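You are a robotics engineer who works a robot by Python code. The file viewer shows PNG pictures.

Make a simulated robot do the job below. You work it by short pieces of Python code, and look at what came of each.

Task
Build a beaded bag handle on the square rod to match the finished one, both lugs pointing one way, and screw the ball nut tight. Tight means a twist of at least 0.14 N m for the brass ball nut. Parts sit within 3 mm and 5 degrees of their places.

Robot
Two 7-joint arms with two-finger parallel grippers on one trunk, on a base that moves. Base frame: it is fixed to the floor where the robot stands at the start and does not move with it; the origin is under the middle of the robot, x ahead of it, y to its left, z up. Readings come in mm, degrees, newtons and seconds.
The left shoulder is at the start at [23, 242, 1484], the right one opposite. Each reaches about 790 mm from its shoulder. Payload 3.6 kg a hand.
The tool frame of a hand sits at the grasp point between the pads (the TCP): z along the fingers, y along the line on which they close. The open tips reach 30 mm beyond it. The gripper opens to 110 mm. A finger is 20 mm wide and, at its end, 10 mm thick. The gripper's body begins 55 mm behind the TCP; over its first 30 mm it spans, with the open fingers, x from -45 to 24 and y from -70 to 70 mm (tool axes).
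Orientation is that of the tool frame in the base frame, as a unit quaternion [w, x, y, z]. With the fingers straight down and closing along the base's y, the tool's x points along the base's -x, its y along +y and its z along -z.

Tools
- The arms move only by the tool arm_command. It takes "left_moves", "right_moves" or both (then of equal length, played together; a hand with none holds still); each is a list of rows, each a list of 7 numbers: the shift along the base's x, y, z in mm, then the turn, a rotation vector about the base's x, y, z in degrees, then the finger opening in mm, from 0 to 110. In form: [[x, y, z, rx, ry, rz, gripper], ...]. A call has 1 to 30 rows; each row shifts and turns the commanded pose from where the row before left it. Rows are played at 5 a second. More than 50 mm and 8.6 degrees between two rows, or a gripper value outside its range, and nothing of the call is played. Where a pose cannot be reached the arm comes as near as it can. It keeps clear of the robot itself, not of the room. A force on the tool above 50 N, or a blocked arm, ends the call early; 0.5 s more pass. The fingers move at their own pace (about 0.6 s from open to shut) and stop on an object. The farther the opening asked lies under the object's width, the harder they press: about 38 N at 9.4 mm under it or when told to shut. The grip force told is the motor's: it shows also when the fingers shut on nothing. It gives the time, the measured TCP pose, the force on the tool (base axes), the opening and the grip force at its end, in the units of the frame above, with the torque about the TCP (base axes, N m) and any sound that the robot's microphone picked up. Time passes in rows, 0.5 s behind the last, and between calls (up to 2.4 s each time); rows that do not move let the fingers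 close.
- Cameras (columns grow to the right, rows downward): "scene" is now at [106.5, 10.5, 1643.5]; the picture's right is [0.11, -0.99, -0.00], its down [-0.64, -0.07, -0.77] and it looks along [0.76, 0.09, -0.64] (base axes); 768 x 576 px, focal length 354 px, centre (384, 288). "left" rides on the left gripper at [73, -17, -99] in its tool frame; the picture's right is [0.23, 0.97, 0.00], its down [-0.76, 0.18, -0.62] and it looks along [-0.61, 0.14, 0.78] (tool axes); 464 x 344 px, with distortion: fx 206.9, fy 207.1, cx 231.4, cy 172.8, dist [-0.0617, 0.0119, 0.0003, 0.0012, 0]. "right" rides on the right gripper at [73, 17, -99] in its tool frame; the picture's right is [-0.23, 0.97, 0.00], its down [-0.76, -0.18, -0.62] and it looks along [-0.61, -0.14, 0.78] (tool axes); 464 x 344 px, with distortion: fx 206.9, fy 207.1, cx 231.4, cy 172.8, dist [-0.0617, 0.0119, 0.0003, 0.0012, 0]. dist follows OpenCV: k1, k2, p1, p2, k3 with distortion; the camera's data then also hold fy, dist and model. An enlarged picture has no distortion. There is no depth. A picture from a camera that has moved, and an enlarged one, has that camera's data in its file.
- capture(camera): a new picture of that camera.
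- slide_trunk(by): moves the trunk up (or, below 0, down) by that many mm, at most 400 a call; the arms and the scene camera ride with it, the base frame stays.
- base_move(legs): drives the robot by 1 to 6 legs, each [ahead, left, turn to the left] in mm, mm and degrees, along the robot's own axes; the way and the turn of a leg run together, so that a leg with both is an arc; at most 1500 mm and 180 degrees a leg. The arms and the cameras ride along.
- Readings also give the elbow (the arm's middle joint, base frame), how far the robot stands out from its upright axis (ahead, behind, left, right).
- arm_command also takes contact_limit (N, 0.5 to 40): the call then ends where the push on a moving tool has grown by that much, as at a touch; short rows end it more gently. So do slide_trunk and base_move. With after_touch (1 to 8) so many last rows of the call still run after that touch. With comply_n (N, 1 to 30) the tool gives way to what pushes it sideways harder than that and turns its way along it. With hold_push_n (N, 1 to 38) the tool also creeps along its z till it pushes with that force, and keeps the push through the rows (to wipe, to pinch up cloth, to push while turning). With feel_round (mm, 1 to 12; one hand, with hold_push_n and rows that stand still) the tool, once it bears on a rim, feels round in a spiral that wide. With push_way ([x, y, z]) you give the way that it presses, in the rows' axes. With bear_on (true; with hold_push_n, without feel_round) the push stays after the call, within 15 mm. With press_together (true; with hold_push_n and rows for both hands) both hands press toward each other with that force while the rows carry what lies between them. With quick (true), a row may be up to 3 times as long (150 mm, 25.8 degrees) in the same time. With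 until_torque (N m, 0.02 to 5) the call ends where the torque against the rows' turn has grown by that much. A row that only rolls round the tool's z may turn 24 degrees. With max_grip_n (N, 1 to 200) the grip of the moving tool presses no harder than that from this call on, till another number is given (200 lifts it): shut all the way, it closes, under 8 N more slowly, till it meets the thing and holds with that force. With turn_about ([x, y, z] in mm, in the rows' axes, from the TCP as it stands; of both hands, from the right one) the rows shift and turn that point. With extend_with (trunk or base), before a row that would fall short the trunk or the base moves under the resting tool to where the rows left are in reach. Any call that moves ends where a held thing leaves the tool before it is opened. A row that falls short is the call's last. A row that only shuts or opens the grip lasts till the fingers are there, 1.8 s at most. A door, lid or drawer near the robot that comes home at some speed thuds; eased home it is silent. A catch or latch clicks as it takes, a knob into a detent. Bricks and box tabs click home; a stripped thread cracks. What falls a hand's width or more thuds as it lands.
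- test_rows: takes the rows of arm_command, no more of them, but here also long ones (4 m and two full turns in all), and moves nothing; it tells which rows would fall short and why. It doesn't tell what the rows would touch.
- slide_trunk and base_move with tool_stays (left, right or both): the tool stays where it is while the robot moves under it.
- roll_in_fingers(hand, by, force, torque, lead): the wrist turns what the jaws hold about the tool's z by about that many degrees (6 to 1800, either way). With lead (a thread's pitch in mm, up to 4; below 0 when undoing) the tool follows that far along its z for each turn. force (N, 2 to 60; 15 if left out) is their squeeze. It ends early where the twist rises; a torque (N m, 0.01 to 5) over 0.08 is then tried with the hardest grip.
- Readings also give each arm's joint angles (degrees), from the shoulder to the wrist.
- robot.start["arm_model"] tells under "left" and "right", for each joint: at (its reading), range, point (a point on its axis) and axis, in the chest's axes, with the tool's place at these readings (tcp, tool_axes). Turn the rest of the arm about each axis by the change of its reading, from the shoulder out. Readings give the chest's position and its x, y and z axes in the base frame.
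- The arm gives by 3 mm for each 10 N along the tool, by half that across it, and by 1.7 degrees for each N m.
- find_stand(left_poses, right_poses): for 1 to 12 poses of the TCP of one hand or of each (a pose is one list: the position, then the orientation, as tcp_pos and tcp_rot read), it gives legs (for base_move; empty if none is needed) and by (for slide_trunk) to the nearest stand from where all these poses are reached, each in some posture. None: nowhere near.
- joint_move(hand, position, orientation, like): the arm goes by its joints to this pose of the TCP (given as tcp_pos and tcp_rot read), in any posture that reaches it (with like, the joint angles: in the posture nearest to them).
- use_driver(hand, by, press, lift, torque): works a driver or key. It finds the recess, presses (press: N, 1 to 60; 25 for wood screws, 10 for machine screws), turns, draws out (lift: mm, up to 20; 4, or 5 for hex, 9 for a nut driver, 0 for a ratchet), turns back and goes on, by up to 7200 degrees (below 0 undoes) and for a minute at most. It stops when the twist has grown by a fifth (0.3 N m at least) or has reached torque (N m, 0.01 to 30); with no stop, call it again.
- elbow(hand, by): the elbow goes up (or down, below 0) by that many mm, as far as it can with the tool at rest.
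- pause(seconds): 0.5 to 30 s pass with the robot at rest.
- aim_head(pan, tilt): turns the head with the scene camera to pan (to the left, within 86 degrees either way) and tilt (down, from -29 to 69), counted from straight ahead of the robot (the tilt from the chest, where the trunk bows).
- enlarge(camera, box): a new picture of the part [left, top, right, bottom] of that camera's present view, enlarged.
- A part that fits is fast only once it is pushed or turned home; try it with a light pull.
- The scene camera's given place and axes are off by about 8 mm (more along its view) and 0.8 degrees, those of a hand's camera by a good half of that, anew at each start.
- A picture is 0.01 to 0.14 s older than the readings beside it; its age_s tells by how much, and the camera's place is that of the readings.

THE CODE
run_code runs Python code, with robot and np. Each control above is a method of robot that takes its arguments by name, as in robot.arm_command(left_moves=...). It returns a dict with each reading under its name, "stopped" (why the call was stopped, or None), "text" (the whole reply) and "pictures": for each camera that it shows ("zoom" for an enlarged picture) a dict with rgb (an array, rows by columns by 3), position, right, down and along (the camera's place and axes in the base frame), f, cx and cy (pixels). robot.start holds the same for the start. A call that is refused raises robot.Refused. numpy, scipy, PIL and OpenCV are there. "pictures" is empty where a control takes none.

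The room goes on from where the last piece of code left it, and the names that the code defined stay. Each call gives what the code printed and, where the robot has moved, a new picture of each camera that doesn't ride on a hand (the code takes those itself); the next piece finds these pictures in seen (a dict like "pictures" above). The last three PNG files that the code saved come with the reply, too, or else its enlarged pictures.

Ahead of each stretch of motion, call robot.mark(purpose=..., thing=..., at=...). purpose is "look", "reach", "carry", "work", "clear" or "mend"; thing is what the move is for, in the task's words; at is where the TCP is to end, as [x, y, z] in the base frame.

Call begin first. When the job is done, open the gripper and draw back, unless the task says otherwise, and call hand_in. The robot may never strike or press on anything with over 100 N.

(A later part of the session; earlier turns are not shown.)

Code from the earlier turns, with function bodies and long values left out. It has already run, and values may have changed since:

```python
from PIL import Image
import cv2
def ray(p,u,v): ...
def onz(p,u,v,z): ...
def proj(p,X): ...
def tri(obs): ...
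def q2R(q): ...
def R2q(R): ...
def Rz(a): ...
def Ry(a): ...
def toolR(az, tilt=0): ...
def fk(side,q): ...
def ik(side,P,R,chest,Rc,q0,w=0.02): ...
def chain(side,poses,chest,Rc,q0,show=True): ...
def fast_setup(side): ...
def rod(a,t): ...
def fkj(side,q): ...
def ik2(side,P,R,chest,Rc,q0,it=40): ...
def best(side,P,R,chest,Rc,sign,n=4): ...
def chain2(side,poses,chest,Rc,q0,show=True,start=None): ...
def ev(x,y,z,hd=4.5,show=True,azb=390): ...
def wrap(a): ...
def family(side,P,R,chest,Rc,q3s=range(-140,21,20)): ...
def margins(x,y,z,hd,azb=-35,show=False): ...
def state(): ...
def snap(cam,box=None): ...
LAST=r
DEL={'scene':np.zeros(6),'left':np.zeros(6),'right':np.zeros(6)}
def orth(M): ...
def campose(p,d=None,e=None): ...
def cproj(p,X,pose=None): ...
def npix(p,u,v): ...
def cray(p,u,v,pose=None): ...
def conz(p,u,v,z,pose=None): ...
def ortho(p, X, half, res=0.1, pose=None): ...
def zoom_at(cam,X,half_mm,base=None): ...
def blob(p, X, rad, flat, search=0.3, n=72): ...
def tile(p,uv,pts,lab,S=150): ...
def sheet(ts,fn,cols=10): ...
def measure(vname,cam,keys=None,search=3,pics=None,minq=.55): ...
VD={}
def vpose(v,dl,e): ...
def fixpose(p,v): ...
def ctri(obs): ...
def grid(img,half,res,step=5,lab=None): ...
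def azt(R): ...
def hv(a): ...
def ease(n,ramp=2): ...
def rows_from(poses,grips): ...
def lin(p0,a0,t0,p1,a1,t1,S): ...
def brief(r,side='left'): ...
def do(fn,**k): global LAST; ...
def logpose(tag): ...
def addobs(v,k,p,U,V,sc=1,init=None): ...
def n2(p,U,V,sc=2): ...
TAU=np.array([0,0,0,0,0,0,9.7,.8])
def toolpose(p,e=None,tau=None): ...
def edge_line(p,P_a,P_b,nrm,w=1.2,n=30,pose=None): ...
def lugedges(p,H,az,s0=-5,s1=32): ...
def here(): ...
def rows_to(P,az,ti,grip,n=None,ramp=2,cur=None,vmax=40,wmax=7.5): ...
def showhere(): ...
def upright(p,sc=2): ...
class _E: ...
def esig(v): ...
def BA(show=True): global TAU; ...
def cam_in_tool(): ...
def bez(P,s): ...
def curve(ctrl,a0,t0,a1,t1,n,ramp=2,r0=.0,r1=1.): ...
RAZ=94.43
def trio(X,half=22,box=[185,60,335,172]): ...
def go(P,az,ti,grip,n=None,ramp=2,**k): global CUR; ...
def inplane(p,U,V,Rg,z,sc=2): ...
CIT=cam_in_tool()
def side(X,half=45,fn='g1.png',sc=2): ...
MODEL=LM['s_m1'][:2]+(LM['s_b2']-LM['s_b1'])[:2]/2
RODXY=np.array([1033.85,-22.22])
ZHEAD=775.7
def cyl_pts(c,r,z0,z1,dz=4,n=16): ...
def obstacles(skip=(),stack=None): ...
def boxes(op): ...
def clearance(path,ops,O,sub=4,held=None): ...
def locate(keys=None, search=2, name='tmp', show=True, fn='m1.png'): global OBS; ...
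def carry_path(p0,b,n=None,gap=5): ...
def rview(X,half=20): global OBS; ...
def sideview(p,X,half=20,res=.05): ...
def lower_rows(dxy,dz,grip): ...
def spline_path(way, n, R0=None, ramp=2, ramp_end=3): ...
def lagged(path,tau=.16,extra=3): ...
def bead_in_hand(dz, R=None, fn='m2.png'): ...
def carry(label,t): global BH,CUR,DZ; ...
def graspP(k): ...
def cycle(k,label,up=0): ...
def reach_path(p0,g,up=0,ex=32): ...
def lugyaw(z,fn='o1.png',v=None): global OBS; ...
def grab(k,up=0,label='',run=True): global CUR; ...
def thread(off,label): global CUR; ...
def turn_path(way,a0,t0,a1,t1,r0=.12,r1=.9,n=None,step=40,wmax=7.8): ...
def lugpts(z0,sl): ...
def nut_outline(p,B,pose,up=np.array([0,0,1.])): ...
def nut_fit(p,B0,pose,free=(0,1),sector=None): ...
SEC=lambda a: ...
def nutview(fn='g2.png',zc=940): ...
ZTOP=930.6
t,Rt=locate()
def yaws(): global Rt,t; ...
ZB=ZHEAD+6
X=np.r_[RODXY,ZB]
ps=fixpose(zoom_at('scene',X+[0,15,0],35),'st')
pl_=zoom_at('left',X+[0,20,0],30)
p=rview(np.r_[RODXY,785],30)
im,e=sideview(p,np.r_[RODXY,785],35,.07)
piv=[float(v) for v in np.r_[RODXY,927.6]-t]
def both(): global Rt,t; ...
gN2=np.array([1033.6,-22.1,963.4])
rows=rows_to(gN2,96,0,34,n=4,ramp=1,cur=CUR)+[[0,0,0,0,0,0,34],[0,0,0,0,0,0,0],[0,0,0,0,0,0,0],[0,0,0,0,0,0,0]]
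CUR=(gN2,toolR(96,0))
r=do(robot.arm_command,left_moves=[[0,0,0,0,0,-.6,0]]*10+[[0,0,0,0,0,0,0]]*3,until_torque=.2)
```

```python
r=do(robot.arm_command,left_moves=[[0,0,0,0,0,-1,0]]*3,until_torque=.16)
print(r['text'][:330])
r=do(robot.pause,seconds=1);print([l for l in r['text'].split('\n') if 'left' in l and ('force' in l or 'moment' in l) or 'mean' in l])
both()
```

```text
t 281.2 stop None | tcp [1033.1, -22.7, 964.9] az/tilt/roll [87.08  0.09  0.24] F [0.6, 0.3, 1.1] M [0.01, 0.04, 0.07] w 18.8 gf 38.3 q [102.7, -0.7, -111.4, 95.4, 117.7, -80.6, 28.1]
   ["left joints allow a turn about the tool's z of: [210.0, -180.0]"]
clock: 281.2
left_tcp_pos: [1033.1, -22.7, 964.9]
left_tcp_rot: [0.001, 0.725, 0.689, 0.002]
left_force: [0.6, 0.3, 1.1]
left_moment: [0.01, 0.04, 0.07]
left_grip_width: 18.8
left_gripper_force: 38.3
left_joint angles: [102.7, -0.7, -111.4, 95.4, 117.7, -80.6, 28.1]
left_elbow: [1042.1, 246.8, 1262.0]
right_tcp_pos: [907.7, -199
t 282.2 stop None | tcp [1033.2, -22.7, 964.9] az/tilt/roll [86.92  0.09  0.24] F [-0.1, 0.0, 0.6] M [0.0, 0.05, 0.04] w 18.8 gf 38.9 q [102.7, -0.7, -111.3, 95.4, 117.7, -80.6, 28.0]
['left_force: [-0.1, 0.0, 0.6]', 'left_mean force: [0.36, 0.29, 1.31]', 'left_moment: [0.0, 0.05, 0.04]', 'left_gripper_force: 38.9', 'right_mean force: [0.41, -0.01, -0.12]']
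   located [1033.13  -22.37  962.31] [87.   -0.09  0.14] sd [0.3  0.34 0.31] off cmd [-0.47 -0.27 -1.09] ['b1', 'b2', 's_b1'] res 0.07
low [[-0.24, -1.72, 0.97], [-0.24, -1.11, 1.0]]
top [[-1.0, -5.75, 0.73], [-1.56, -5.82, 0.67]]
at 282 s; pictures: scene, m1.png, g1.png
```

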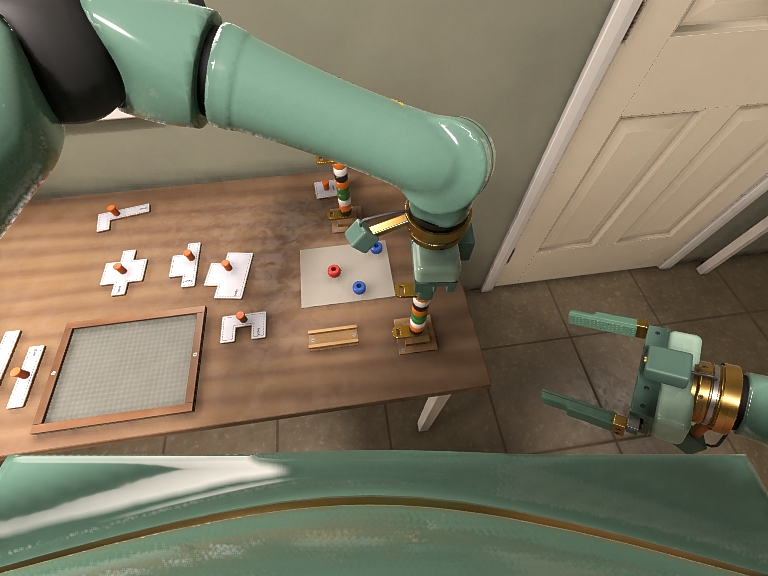

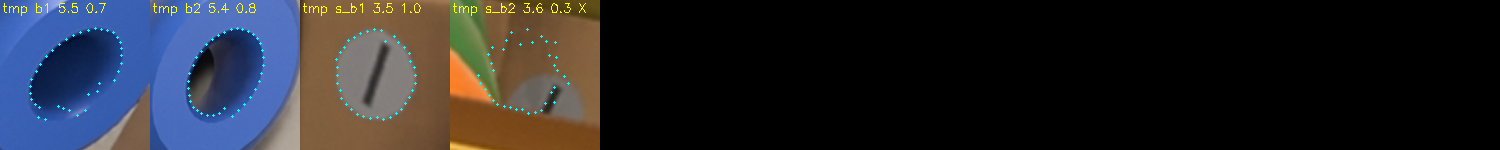

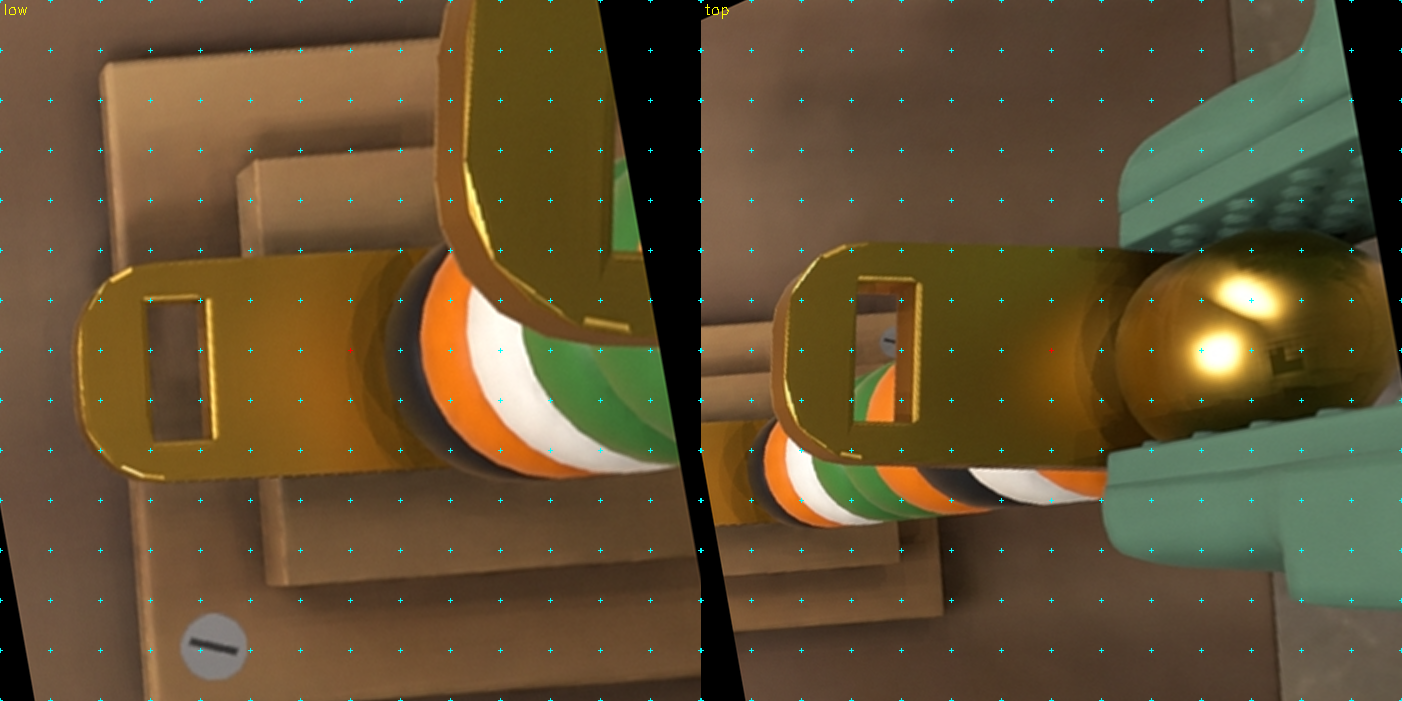

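```python
r=do(robot.arm_command,left_moves=[[0,0,0,0,0,-2,0]]*25,until_torque=.12)
Ms=[r['left_moment'][2]]
for i in range(2): Ms.append(do(robot.pause,seconds=.5)['left_moment'][2])
print(Ms);both();nutview('g2.png')
```

```text
t 283.1 stop stopped in row 3 (left hand): the torque grew by the amount asked; the commanded pose is now the measured one | tcp [1033.2, -22.1, 964.9] az/tilt/roll [85.7   0.09  0.24] F [0.2, 0.4, 1.0] M [0.03, -0.02, -0.03] w 18.8 gf 37.7 q [102.5, -0.6, -111.2, 95.5, 117.5, -80.8, 26.8]
   ["left joints allow a turn about the tool's z of: [210.0, -180.0]", 'stopped in row 3 (left hand): the torque grew by the amount asked; the commanded pose is now the measured one']
t 283.6 stop None | tcp [1033.2, -22.1, 964.9] az/tilt/roll [85.79  0.09  0.24] F [0.7, 0.6, 1.3] M [0.03, 0.01, 0.01] w 18.8 gf 37.4 q [102.5, -0.6, -111.2, 95.5, 117.5, -80.8, 26.9]
t 284.1 stop None | tcp [1033.2, -22.1, 964.9] az/tilt/roll [85.79  0.09  0.24] F [0.0, 0.1, 2.2] M [0.07, 0.04, -0.03] w 18.8 gf 38.3 q [102.5, -0.6, -111.2, 95.5, 117.5, -80.8, 26.9]
[-0.03, 0.01, -0.03]
   located [1033.07  -22.02  962.1 ] [85.75 -0.03  0.19] sd [0.31 0.35 0.32] off cmd [-0.53  0.08 -1.3 ] ['b1', 'b2', 's_b1'] res 0.23
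low [[0.3, -0.08, 1.0], [0.27, -0.15, 1.0]]
top [[-0.93, -5.37, 0.7], [-1.3, -5.08, 0.7]]
at 284 s; pictures: scene, m1.png, g1.png, g2.png
```

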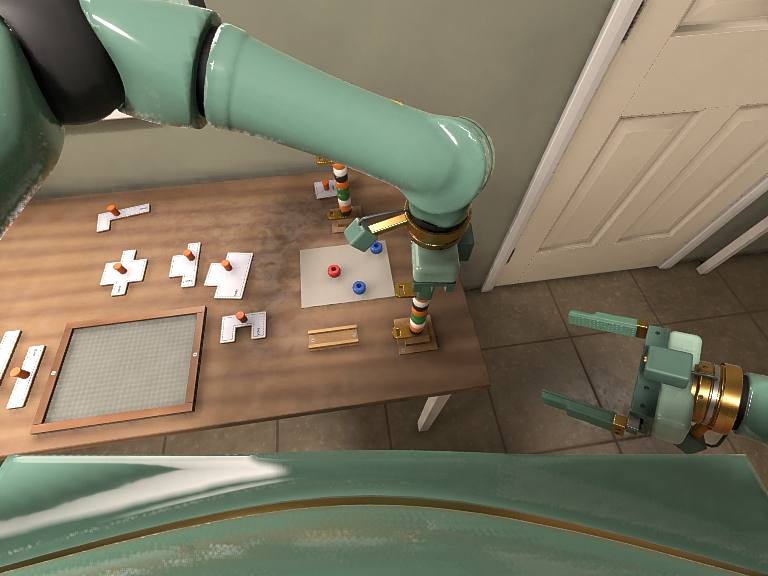

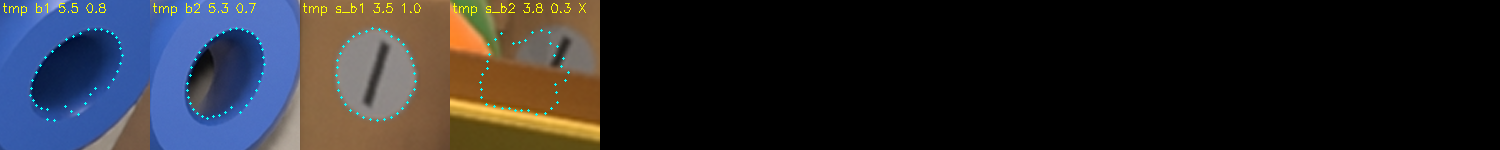

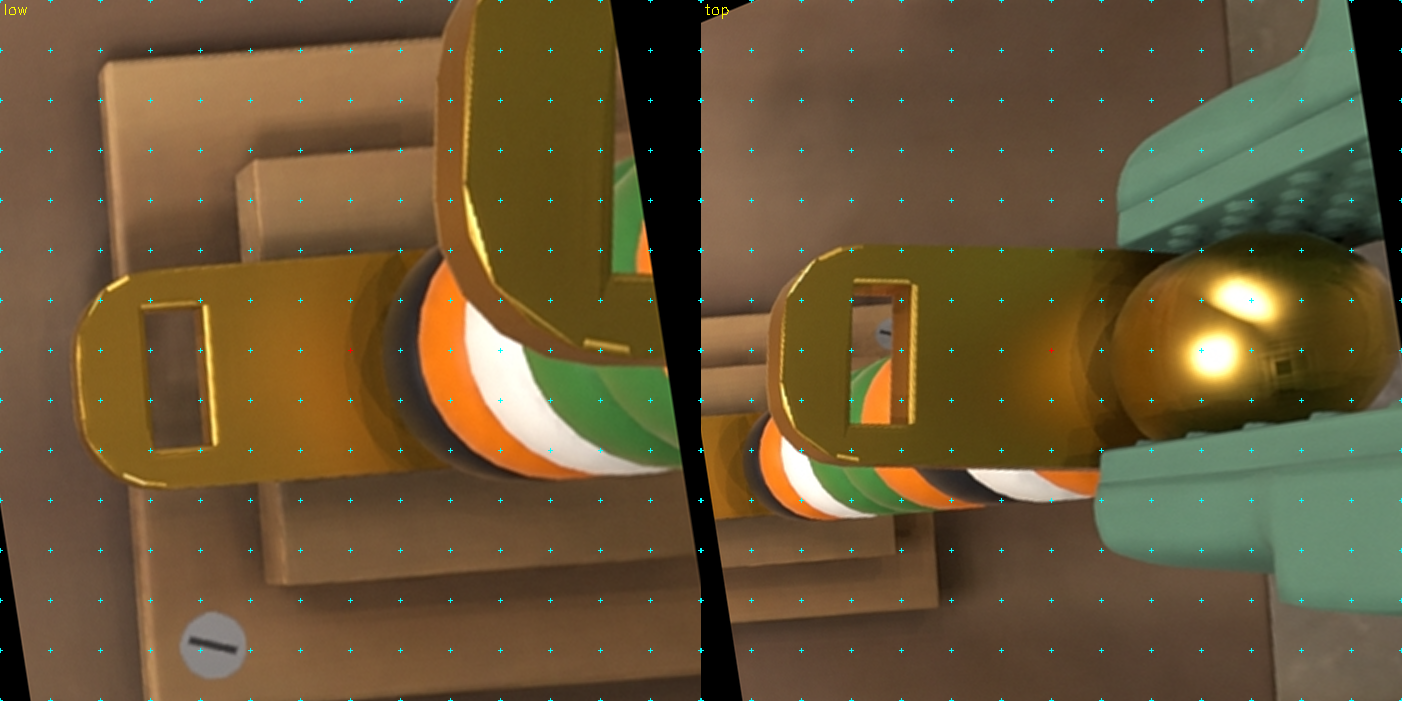

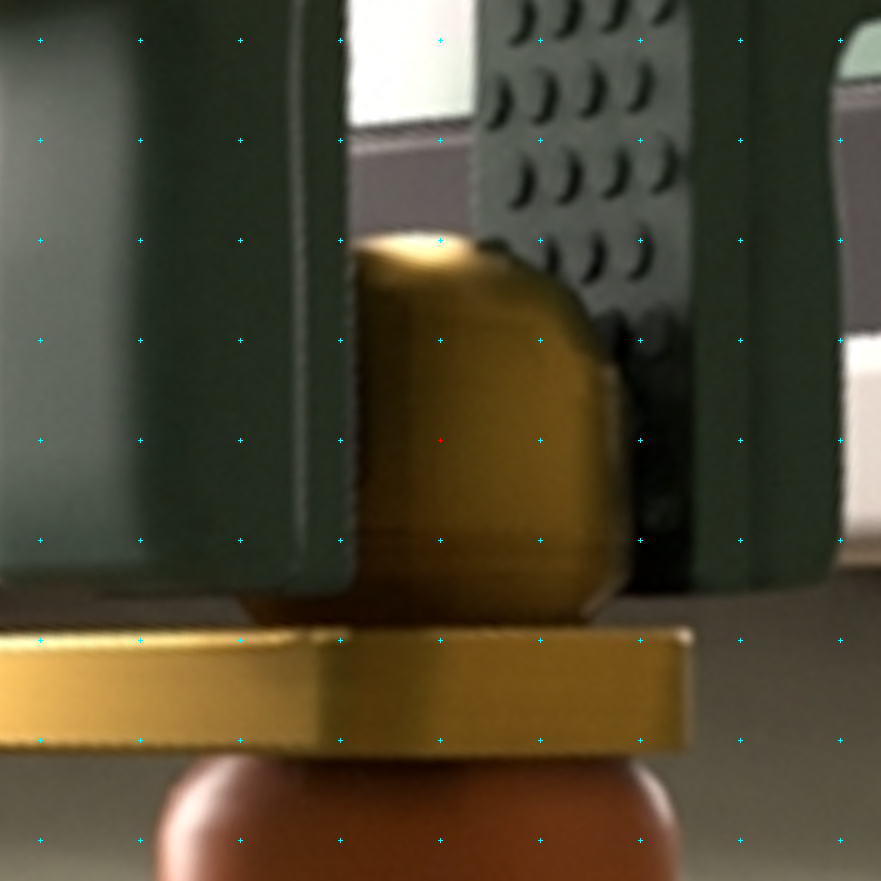

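```python
r=do(robot.arm_command,left_moves=[[0,0,0,0,0,-2,0]]*25,until_torque=.24)
print([l for l in r['text'].split('\n') if 'sound' in l or 'crack' in l])
both();nutview('g2.png')
```

```text
t 288.1 stop stopped in row 12 (left hand): the torque grew by the amount asked; the commanded pose is now the measured one | tcp [1033.6, -22.6, 964.9] az/tilt/roll [65.41  0.03  0.16] F [0.3, -0.9, 0.5] M [0.01, 0.04, 0.03] w 18.8 gf 37.5 q [99.8, 0.4, -108.4, 95.4, 116.4, -84.6, 7.9]
   ["left joints allow a turn about the tool's z of: [190.0, -200.0]", 'stopped in row 12 (left hand): the torque grew by the amount asked; the commanded pose is now the measured one']
[]
   located [1033.25  -22.15  962.57] [65.35 -0.12  0.2 ] sd [0.34 0.36 0.54] off cmd [-0.35 -0.05 -0.83] ['s_b1', 's_b2'] res 0.02
low [[-0.03, -0.92, 1.0], [-0.09, -0.94, 1.0]]
top [[-1.98, 0.27, 0.4], [-0.79, -0.51, 0.07]]
at 288 s; pictures: scene, m1.png, g1.png, g2.png
```

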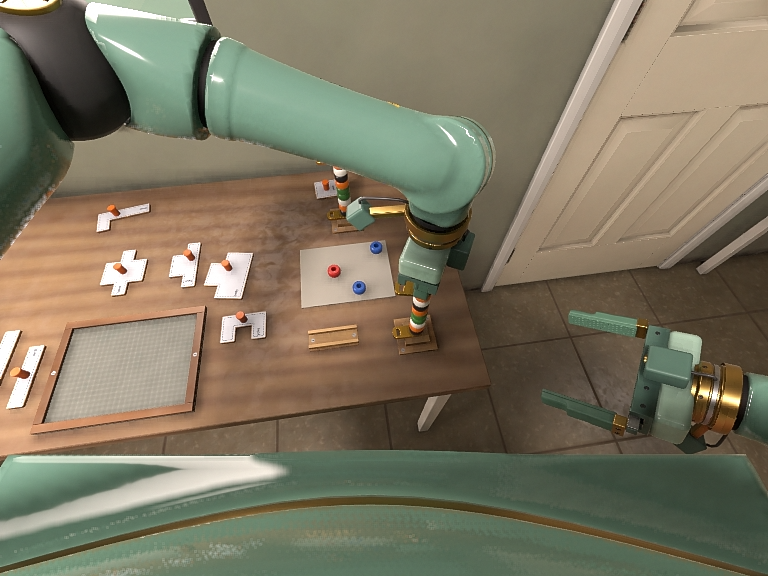

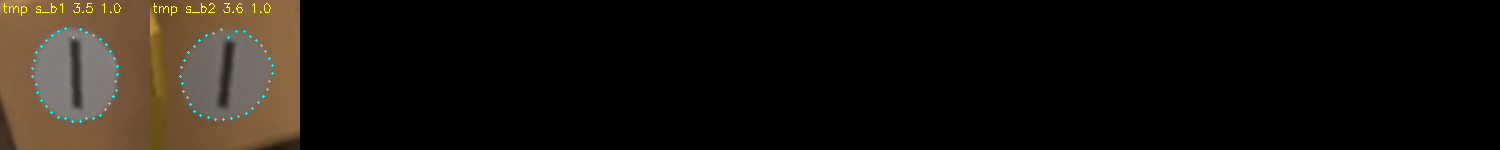

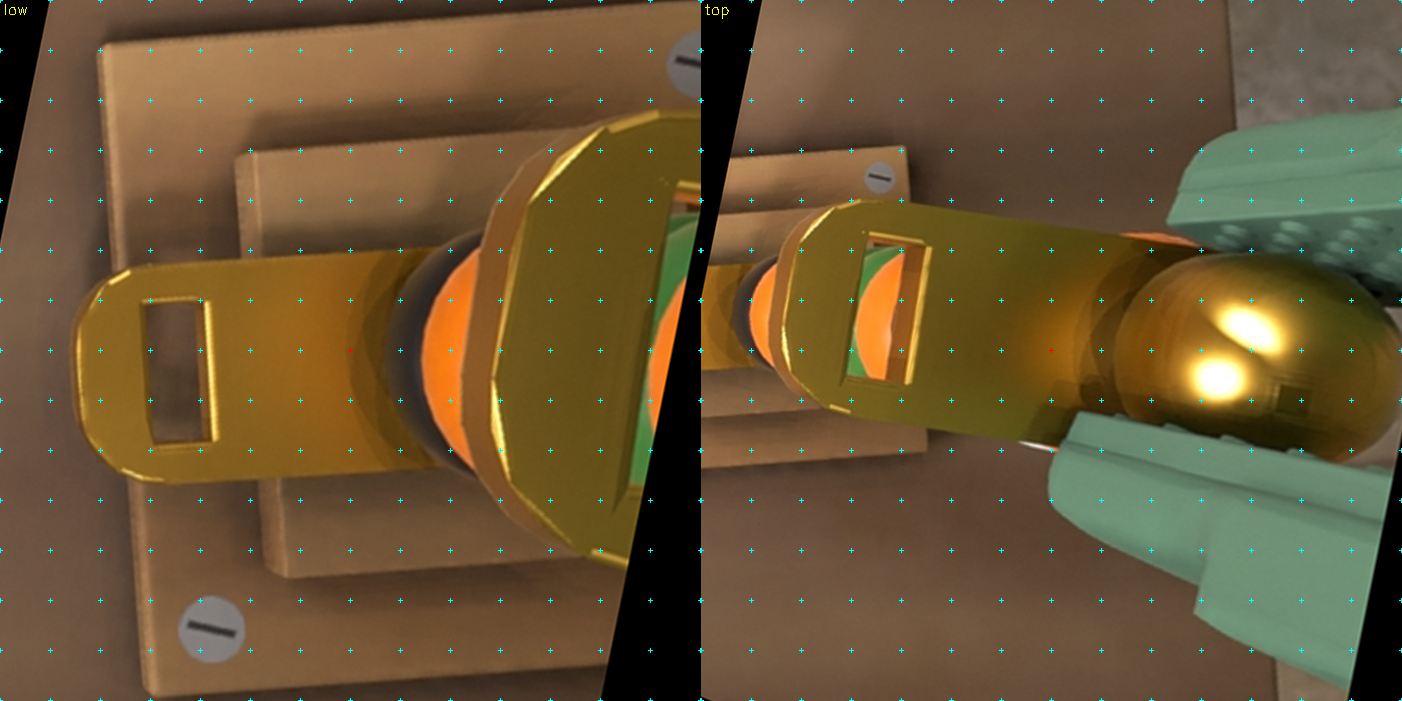

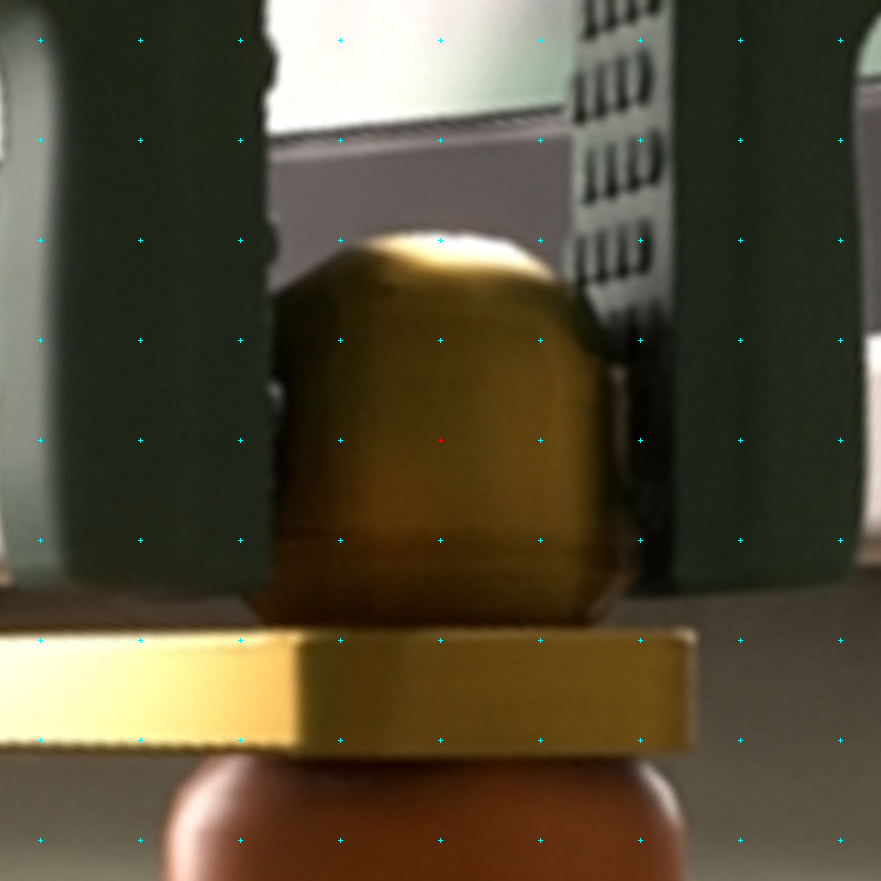

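```python
import inspect
print(t, azt(Rt))
print(LAST['text'][:1500])
```

```text
[1033.25  -22.15  962.57] (np.float64(65.35325243992243), np.float64(-0.12438717425736011), np.float64(0.1996074387495277))
clock: 288.1
left_tcp_pos: [1033.6, -22.6, 964.9]
left_tcp_rot: [0.001, 0.841, 0.54, 0.001]
left_force: [0.3, -0.9, 0.5]
left_moment: [0.01, 0.04, 0.03]
left_grip_width: 18.8
left_gripper_force: 37.5
left_joint angles: [99.8, 0.4, -108.4, 95.4, 116.4, -84.6, 7.9]
left_elbow: [1044.0, 251.5, 1245.0]
right_tcp_pos: [907.7, -199.5, 953.5]
right_tcp_rot: [0.475, -0.394, 0.745, 0.254]
right_force: [-0.1, -0.3, 0.3]
right_moment: [0.01, 0.03, 0.01]
right_grip_width: 110.0
right_gripper_force: 0.1
right_joint angles: [-47.1, 45.7, 21.2, 136.2, 116.4, -49.5, -57.6]
right_elbow: [533.9, -403.8, 1088.5]
left joints allow a turn about the tool's z of: [190.0, -200.0]
trunk travel left (down, up): [-350.0, 413.0]
robot x, y, heading: [659.3, 62.4, -3.9]
stands out: [443.0, 315.0, 303.0, 549.0]
chest position: [698.2, 60.2, 1235.9]
chest axes: [[0.9919, -0.0689, -0.1069], [0.0693, 0.9976, 0.0002], [0.1066, -0.0076, 0.9943]]
head pan, tilt: [-0.1, 59.9]
stopped in row 12 (left hand): the torque grew by the amount asked; the commanded pose is now the measured one
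at 288 s; pictures: none, as the robot has not moved
```

```python
CUR=(t,Rt)
t,Rt=locate()
X=np.r_[RODXY,ZTOP];p_=zoom_at('left',X+[0,20,0],32)
p_['Rfix'],p_['ofix']=Rt@CIT[0],t+Rt@CIT[1]
for a in (80,81.5,83):
    print(a,[np.round(edge_line(p_,X+15*hv(a)+sg*11*hv(a+90),X+34*hv(a)+sg*11*hv(a+90),hv(a+90),w=2.),2).tolist() for sg in(1,-1)])
im=grid(ortho(p_,X+[0,15,0],35,.1),35,.1)
Image.fromarray(im).save('g1.png')
Image.fromarray(p_['rgb']).resize((928,696),Image.BICUBIC).save('g2.png')
side([1034,-20,925],45,'g3.png')
```

```text
located [1033.24  -22.16  962.53] [65.35 -0.12  0.2 ] sd [0.34 0.36 0.54] off cmd [-0.01 -0.01 -0.04] ['s_b1', 's_b2'] res 0.02
80 [[1.37, 1.43, 0.97], [1.37, 1.0, 0.9]]
81.5 [[0.72, -0.15, 0.9], [0.71, -0.36, 0.9]]
83 [[0.06, -1.47, 1.0], [0.09, -1.86, 0.9]]
at 288 s; pictures: g1.png, g2.png, g3.png
```

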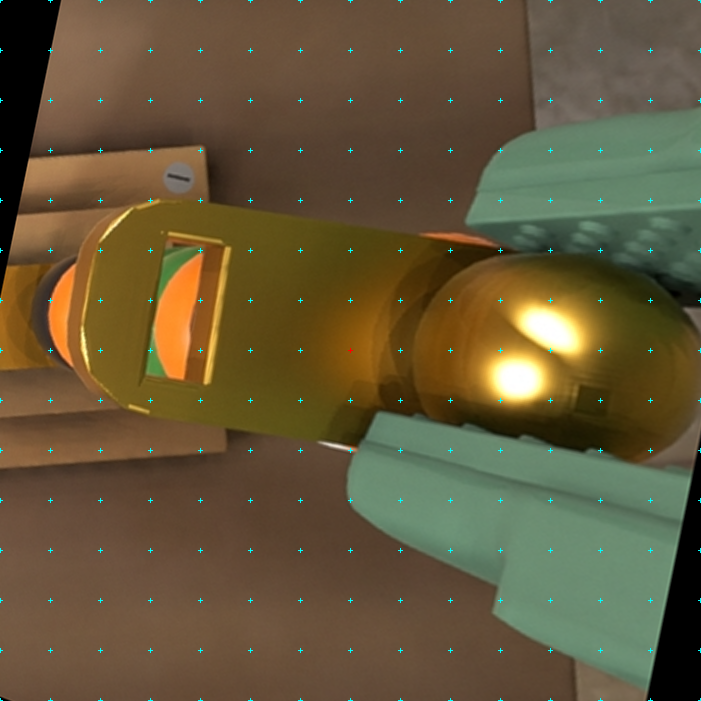

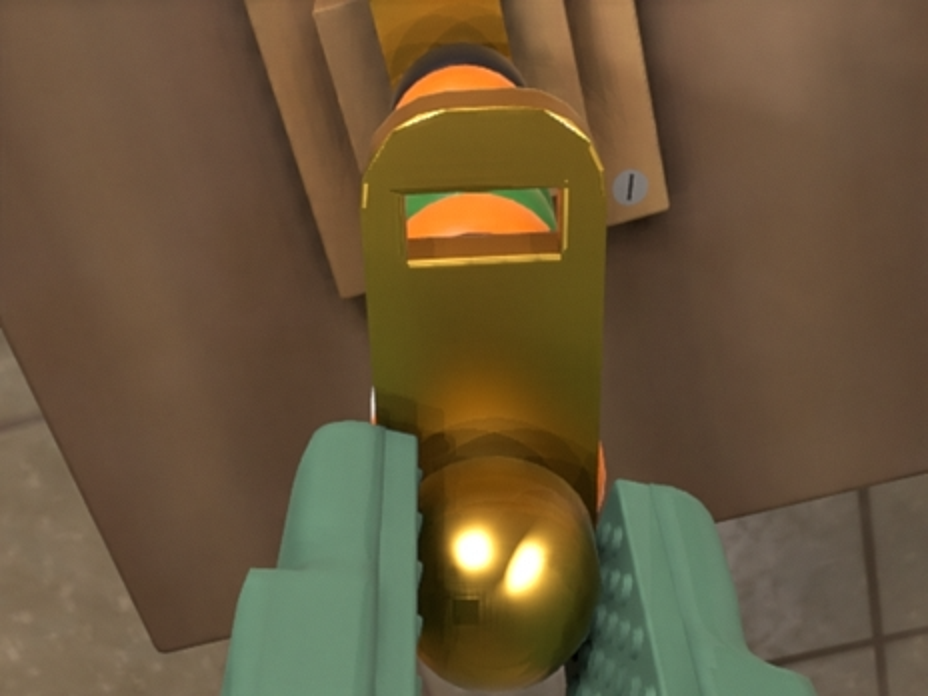

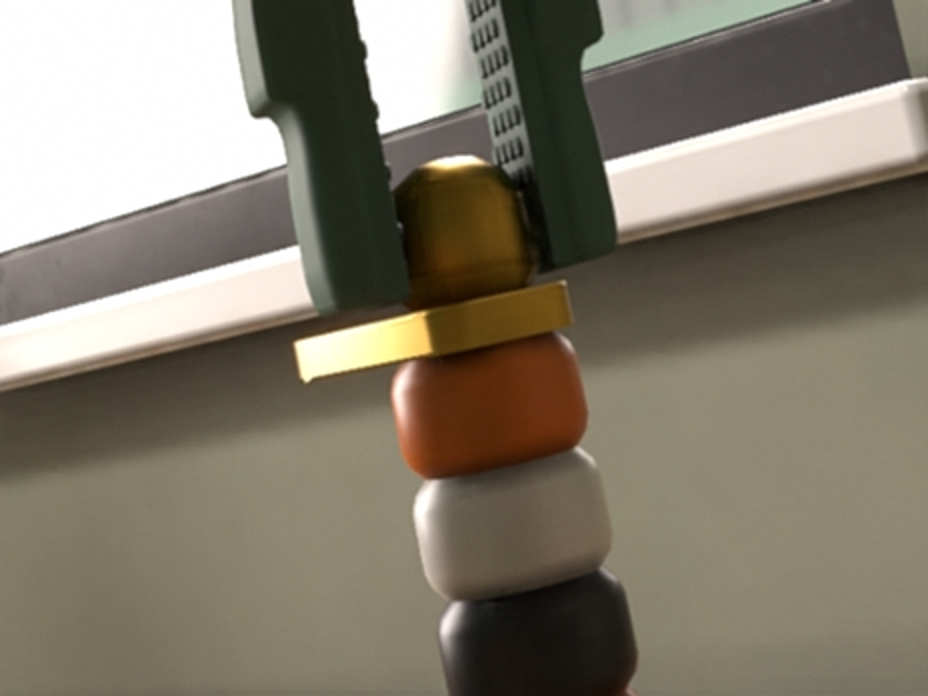

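```python
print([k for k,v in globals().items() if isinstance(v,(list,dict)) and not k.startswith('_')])
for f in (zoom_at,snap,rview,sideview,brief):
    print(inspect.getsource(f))
X=np.r_[RODXY,941]
pl=zoom_at('left',X,14);Image.fromarray(pl['rgb']).resize((928,696),Image.BICUBIC).save('g1.png')
pr=zoom_at('right',X,16);a=pr['rgb'][::-1,::-1].astype(float);a=(255*(a/255)**.55).astype(np.uint8);Image.fromarray(a).resize((928,696),Image.BICUBIC).save('g2.png')
ps=zoom_at('scene',X,30);Image.fromarray(ps['rgb']).save('g3.png')
```

```text
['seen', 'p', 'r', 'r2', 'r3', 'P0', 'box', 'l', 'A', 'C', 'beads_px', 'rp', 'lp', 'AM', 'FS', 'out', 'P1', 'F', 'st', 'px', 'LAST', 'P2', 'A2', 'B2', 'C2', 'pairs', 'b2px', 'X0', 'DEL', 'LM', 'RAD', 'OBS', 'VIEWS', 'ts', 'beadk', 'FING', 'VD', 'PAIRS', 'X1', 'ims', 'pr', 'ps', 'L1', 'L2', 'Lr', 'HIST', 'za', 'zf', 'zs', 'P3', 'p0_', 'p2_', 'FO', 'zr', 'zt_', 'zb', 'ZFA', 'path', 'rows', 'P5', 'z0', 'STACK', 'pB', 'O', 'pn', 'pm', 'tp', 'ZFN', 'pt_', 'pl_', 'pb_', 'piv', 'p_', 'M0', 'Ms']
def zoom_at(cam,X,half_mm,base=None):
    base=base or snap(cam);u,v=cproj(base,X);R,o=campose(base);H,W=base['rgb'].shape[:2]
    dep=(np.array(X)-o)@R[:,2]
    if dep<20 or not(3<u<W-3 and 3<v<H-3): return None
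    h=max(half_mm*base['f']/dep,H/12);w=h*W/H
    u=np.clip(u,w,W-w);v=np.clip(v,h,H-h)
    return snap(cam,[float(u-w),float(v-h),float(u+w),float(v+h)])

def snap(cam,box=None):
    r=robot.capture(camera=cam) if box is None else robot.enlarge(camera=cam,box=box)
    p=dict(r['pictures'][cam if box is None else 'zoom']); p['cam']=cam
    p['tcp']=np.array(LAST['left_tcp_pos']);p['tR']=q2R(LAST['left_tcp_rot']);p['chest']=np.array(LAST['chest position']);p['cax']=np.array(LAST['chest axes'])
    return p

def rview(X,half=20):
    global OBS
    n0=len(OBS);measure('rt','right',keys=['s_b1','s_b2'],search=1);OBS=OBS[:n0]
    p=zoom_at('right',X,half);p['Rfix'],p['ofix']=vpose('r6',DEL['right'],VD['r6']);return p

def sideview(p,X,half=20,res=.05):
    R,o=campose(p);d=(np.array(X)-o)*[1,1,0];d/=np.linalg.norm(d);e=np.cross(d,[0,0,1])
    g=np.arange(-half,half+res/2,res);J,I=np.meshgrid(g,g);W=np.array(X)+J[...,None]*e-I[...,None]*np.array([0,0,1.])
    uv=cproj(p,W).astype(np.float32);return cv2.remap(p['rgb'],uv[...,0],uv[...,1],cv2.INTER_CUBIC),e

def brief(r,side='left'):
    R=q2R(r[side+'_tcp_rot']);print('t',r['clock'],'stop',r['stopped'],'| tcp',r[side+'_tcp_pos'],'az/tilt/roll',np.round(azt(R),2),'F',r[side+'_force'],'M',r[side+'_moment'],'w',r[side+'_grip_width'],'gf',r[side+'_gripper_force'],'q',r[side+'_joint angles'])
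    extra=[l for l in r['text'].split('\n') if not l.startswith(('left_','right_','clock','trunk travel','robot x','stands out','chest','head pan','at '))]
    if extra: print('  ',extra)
at 288 s; pictures: g1.png, g2.png, g3.png
```

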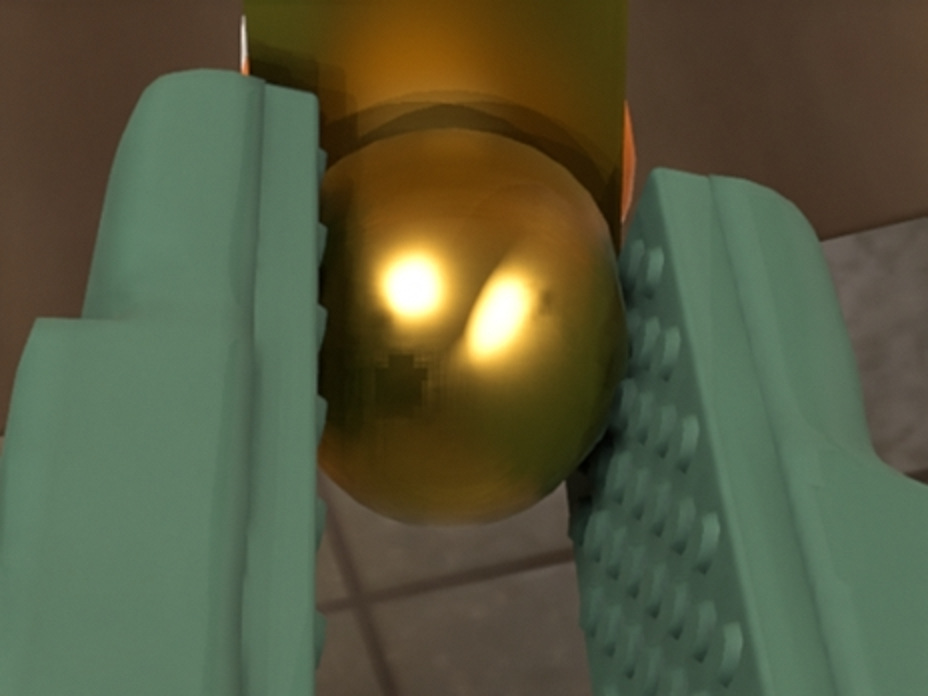

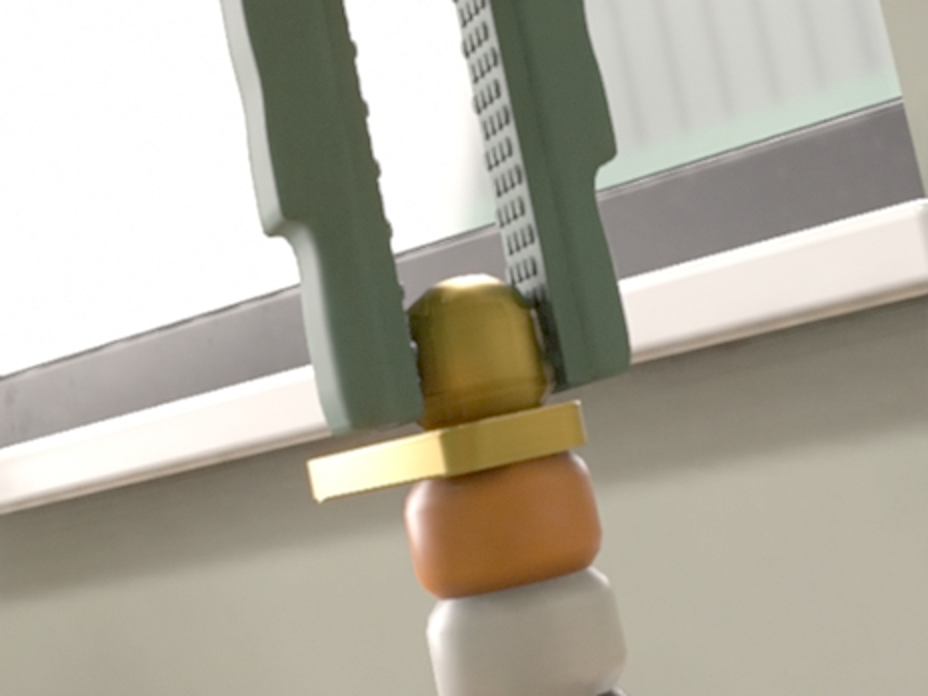

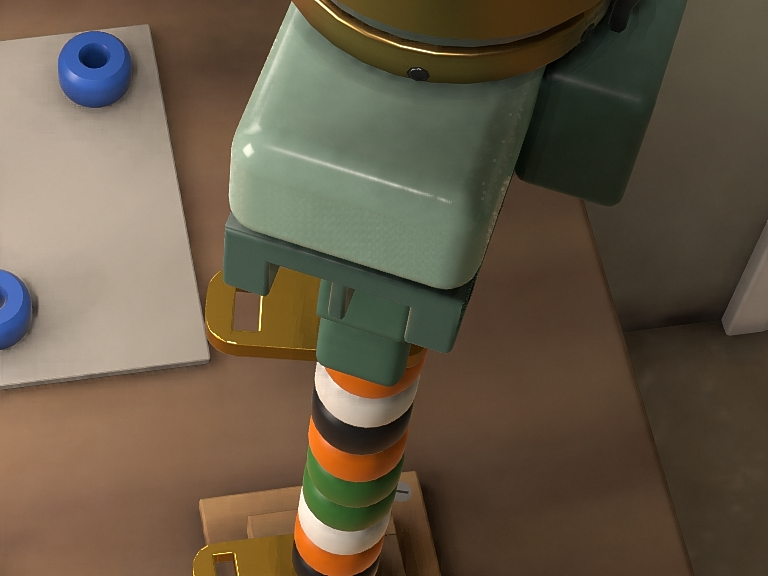

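```python
print('MODEL',MODEL,'DEL',DEL,'VD r6',VD['r6'])
tr=np.array(LAST['right_tcp_pos']);Rr=q2R(LAST['right_tcp_rot']);print(tr,'\n',Rr.round(3))
Rc,oc=vpose('r6',DEL['right'],VD['r6']);print('right cam true',oc,'given',campose(snap('right'))[1])
ps=snap('scene');Image.fromarray(ps['rgb']).resize((1152,864),Image.BICUBIC).save('g1.png')
pr=snap('right');Image.fromarray(pr['rgb'][::-1,::-1]).resize((928,688),Image.BICUBIC).save('g2.png')
pl=snap('left');Image.fromarray(pl['rgb']).resize((928,688),Image.BICUBIC).save('g3.png')
```

```text
MODEL [1320.44   98.91] DEL {'scene': array([ 1.73,  5.24, -9.3 ,  0.23, -0.13, -0.02]), 'left': array([-7.35, -1.78, -1.97, -0.06, -0.21, -0.04]), 'right': array([-2.46, -0.66, -7.86, -0.09, -0.07, -0.3 ])} VD r6 [-0.01 -0.15  0.32  0.02  0.   -0.01]
[ 907.7 -199.5  953.5] 
 [[-0.24 -0.83  0.51]
 [-0.35  0.56  0.75]
 [-0.91  0.   -0.42]]
right cam true [ 821.76 -297.56  926.54] given [ 822.06 -297.79  926.12]
at 288 s; pictures: g1.png, g2.png, g3.png
```

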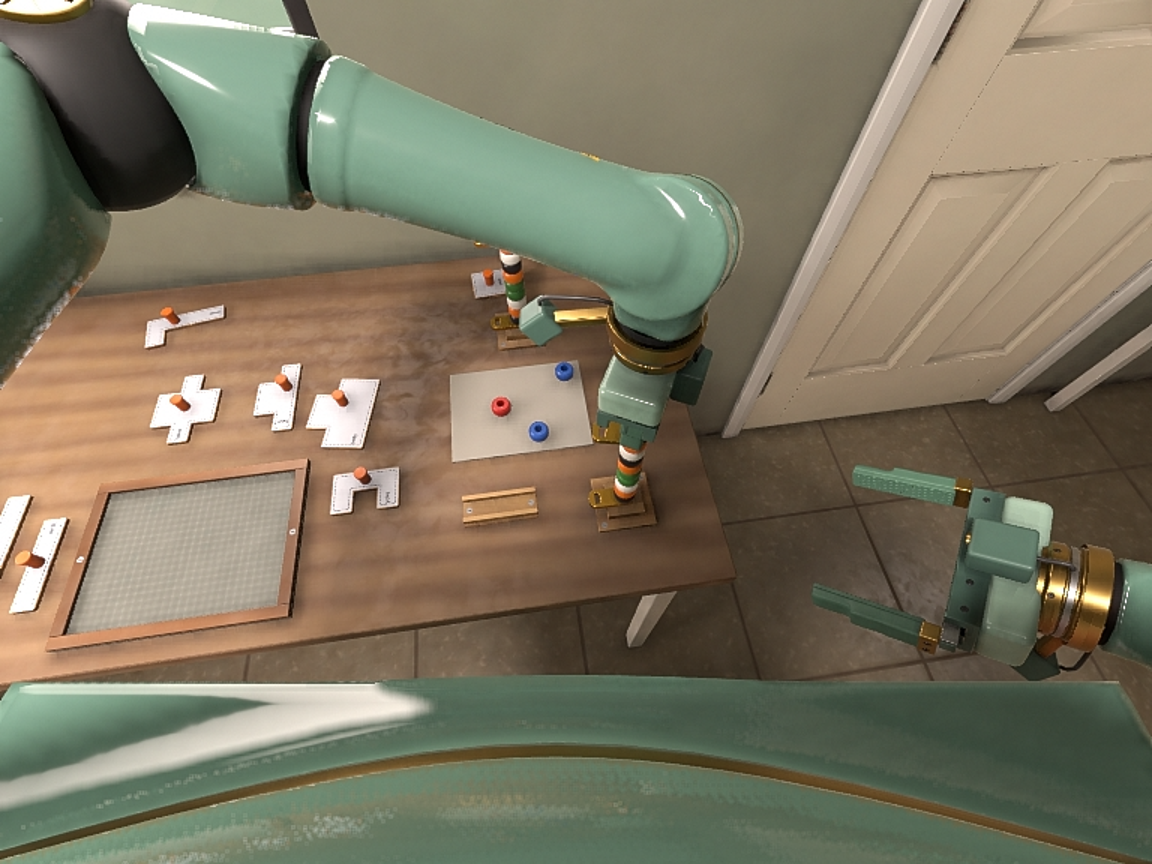

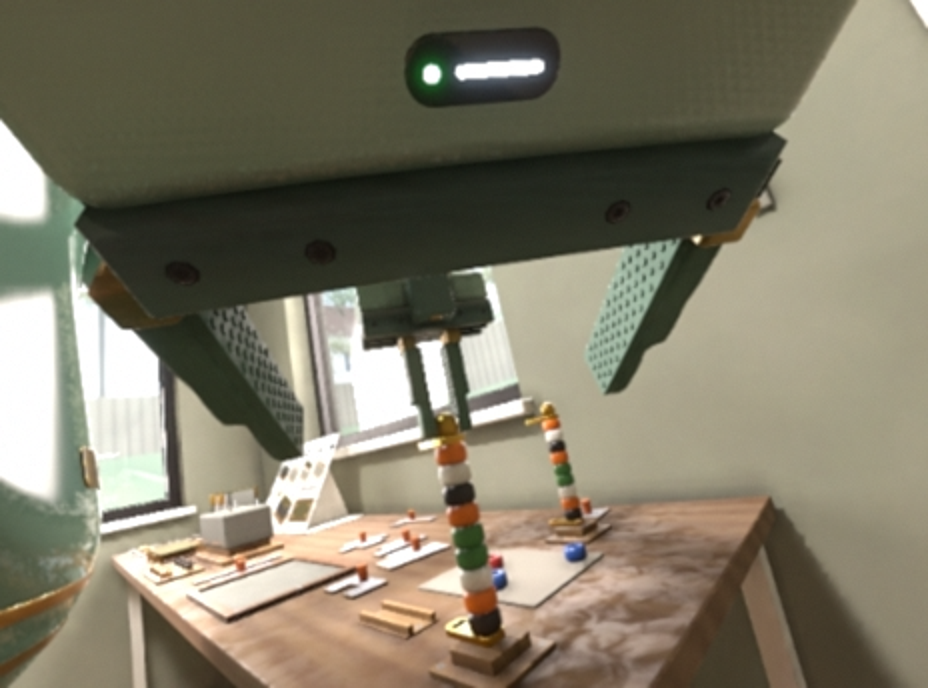

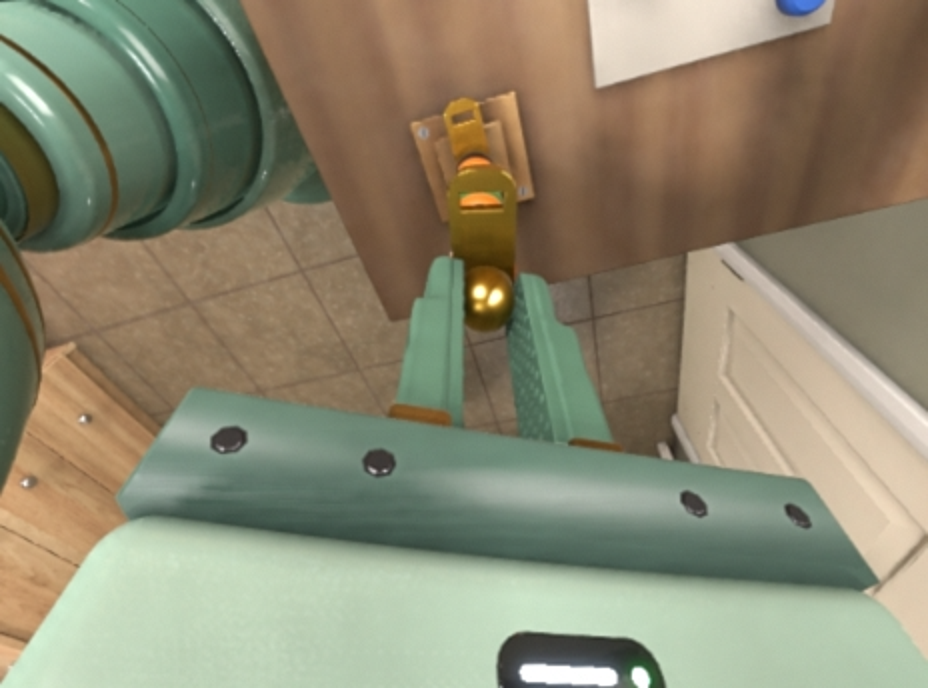

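```python
def fing_edges(t_,R_,op):
    E=[]
    for sg in(1,-1):
        y=sg*op/2
        c=[(-10,y,-20),(-10,y,30),(10,y,30),(10,y,-20)]
        E+=[(c[i],c[i+1]) for i in range(3)]
        E+=[((x,y,30),(x,y+sg*10,30)) for x in(-10,10)]
    return [(t_+R_@np.array(a,float),t_+R_@np.array(b,float)) for a,b in E]
def over(p,E,sc=2,col=(255,0,0)):
    im=cv2.resize(p['rgb'],None,fx=sc,fy=sc,interpolation=cv2.INTER_CUBIC).copy()
    for a,b in E:
        u=(cproj(p,a)+.5)*sc-.5;v=(cproj(p,b)+.5)*sc-.5
        cv2.line(im,tuple(int(x*16) for x in u),tuple(int(x*16) for x in v),col,1,cv2.LINE_AA,4)
    return im
print(TAU,CIT)
offL=t-np.array(LAST['left_tcp_pos']);print('left true - reading',offL)
E=fing_edges(tr+offL,Rr,110.2)
ims=[];imr=[]
for sg in(1,-1):
    X=tr+Rr@[0,sg*58,15]
    p=fixpose(zoom_at('scene',X,25),'st');ims.append(over(p,E,1))
    p=zoom_at('right',X,22);p['Rfix'],p['ofix']=vpose('r6',DEL['right'],VD['r6']);imr.append(over(p,E,2))
Image.fromarray(np.hstack(ims)).save('g1.png');Image.fromarray(np.hstack(imr)).save('g2.png')
```

```text
[ 0.01 -0.14 -0.1   0.01  0.02 -0.    9.7   0.91] (array([[ 0.23, -0.76, -0.61],
       [ 0.97,  0.18,  0.14],
       [ 0.  , -0.62,  0.78]]), array([ 73.89, -24.89, -99.53]))
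left true - reading [-0.36  0.44 -2.37]
at 288 s; pictures: g1.png, g2.png
```

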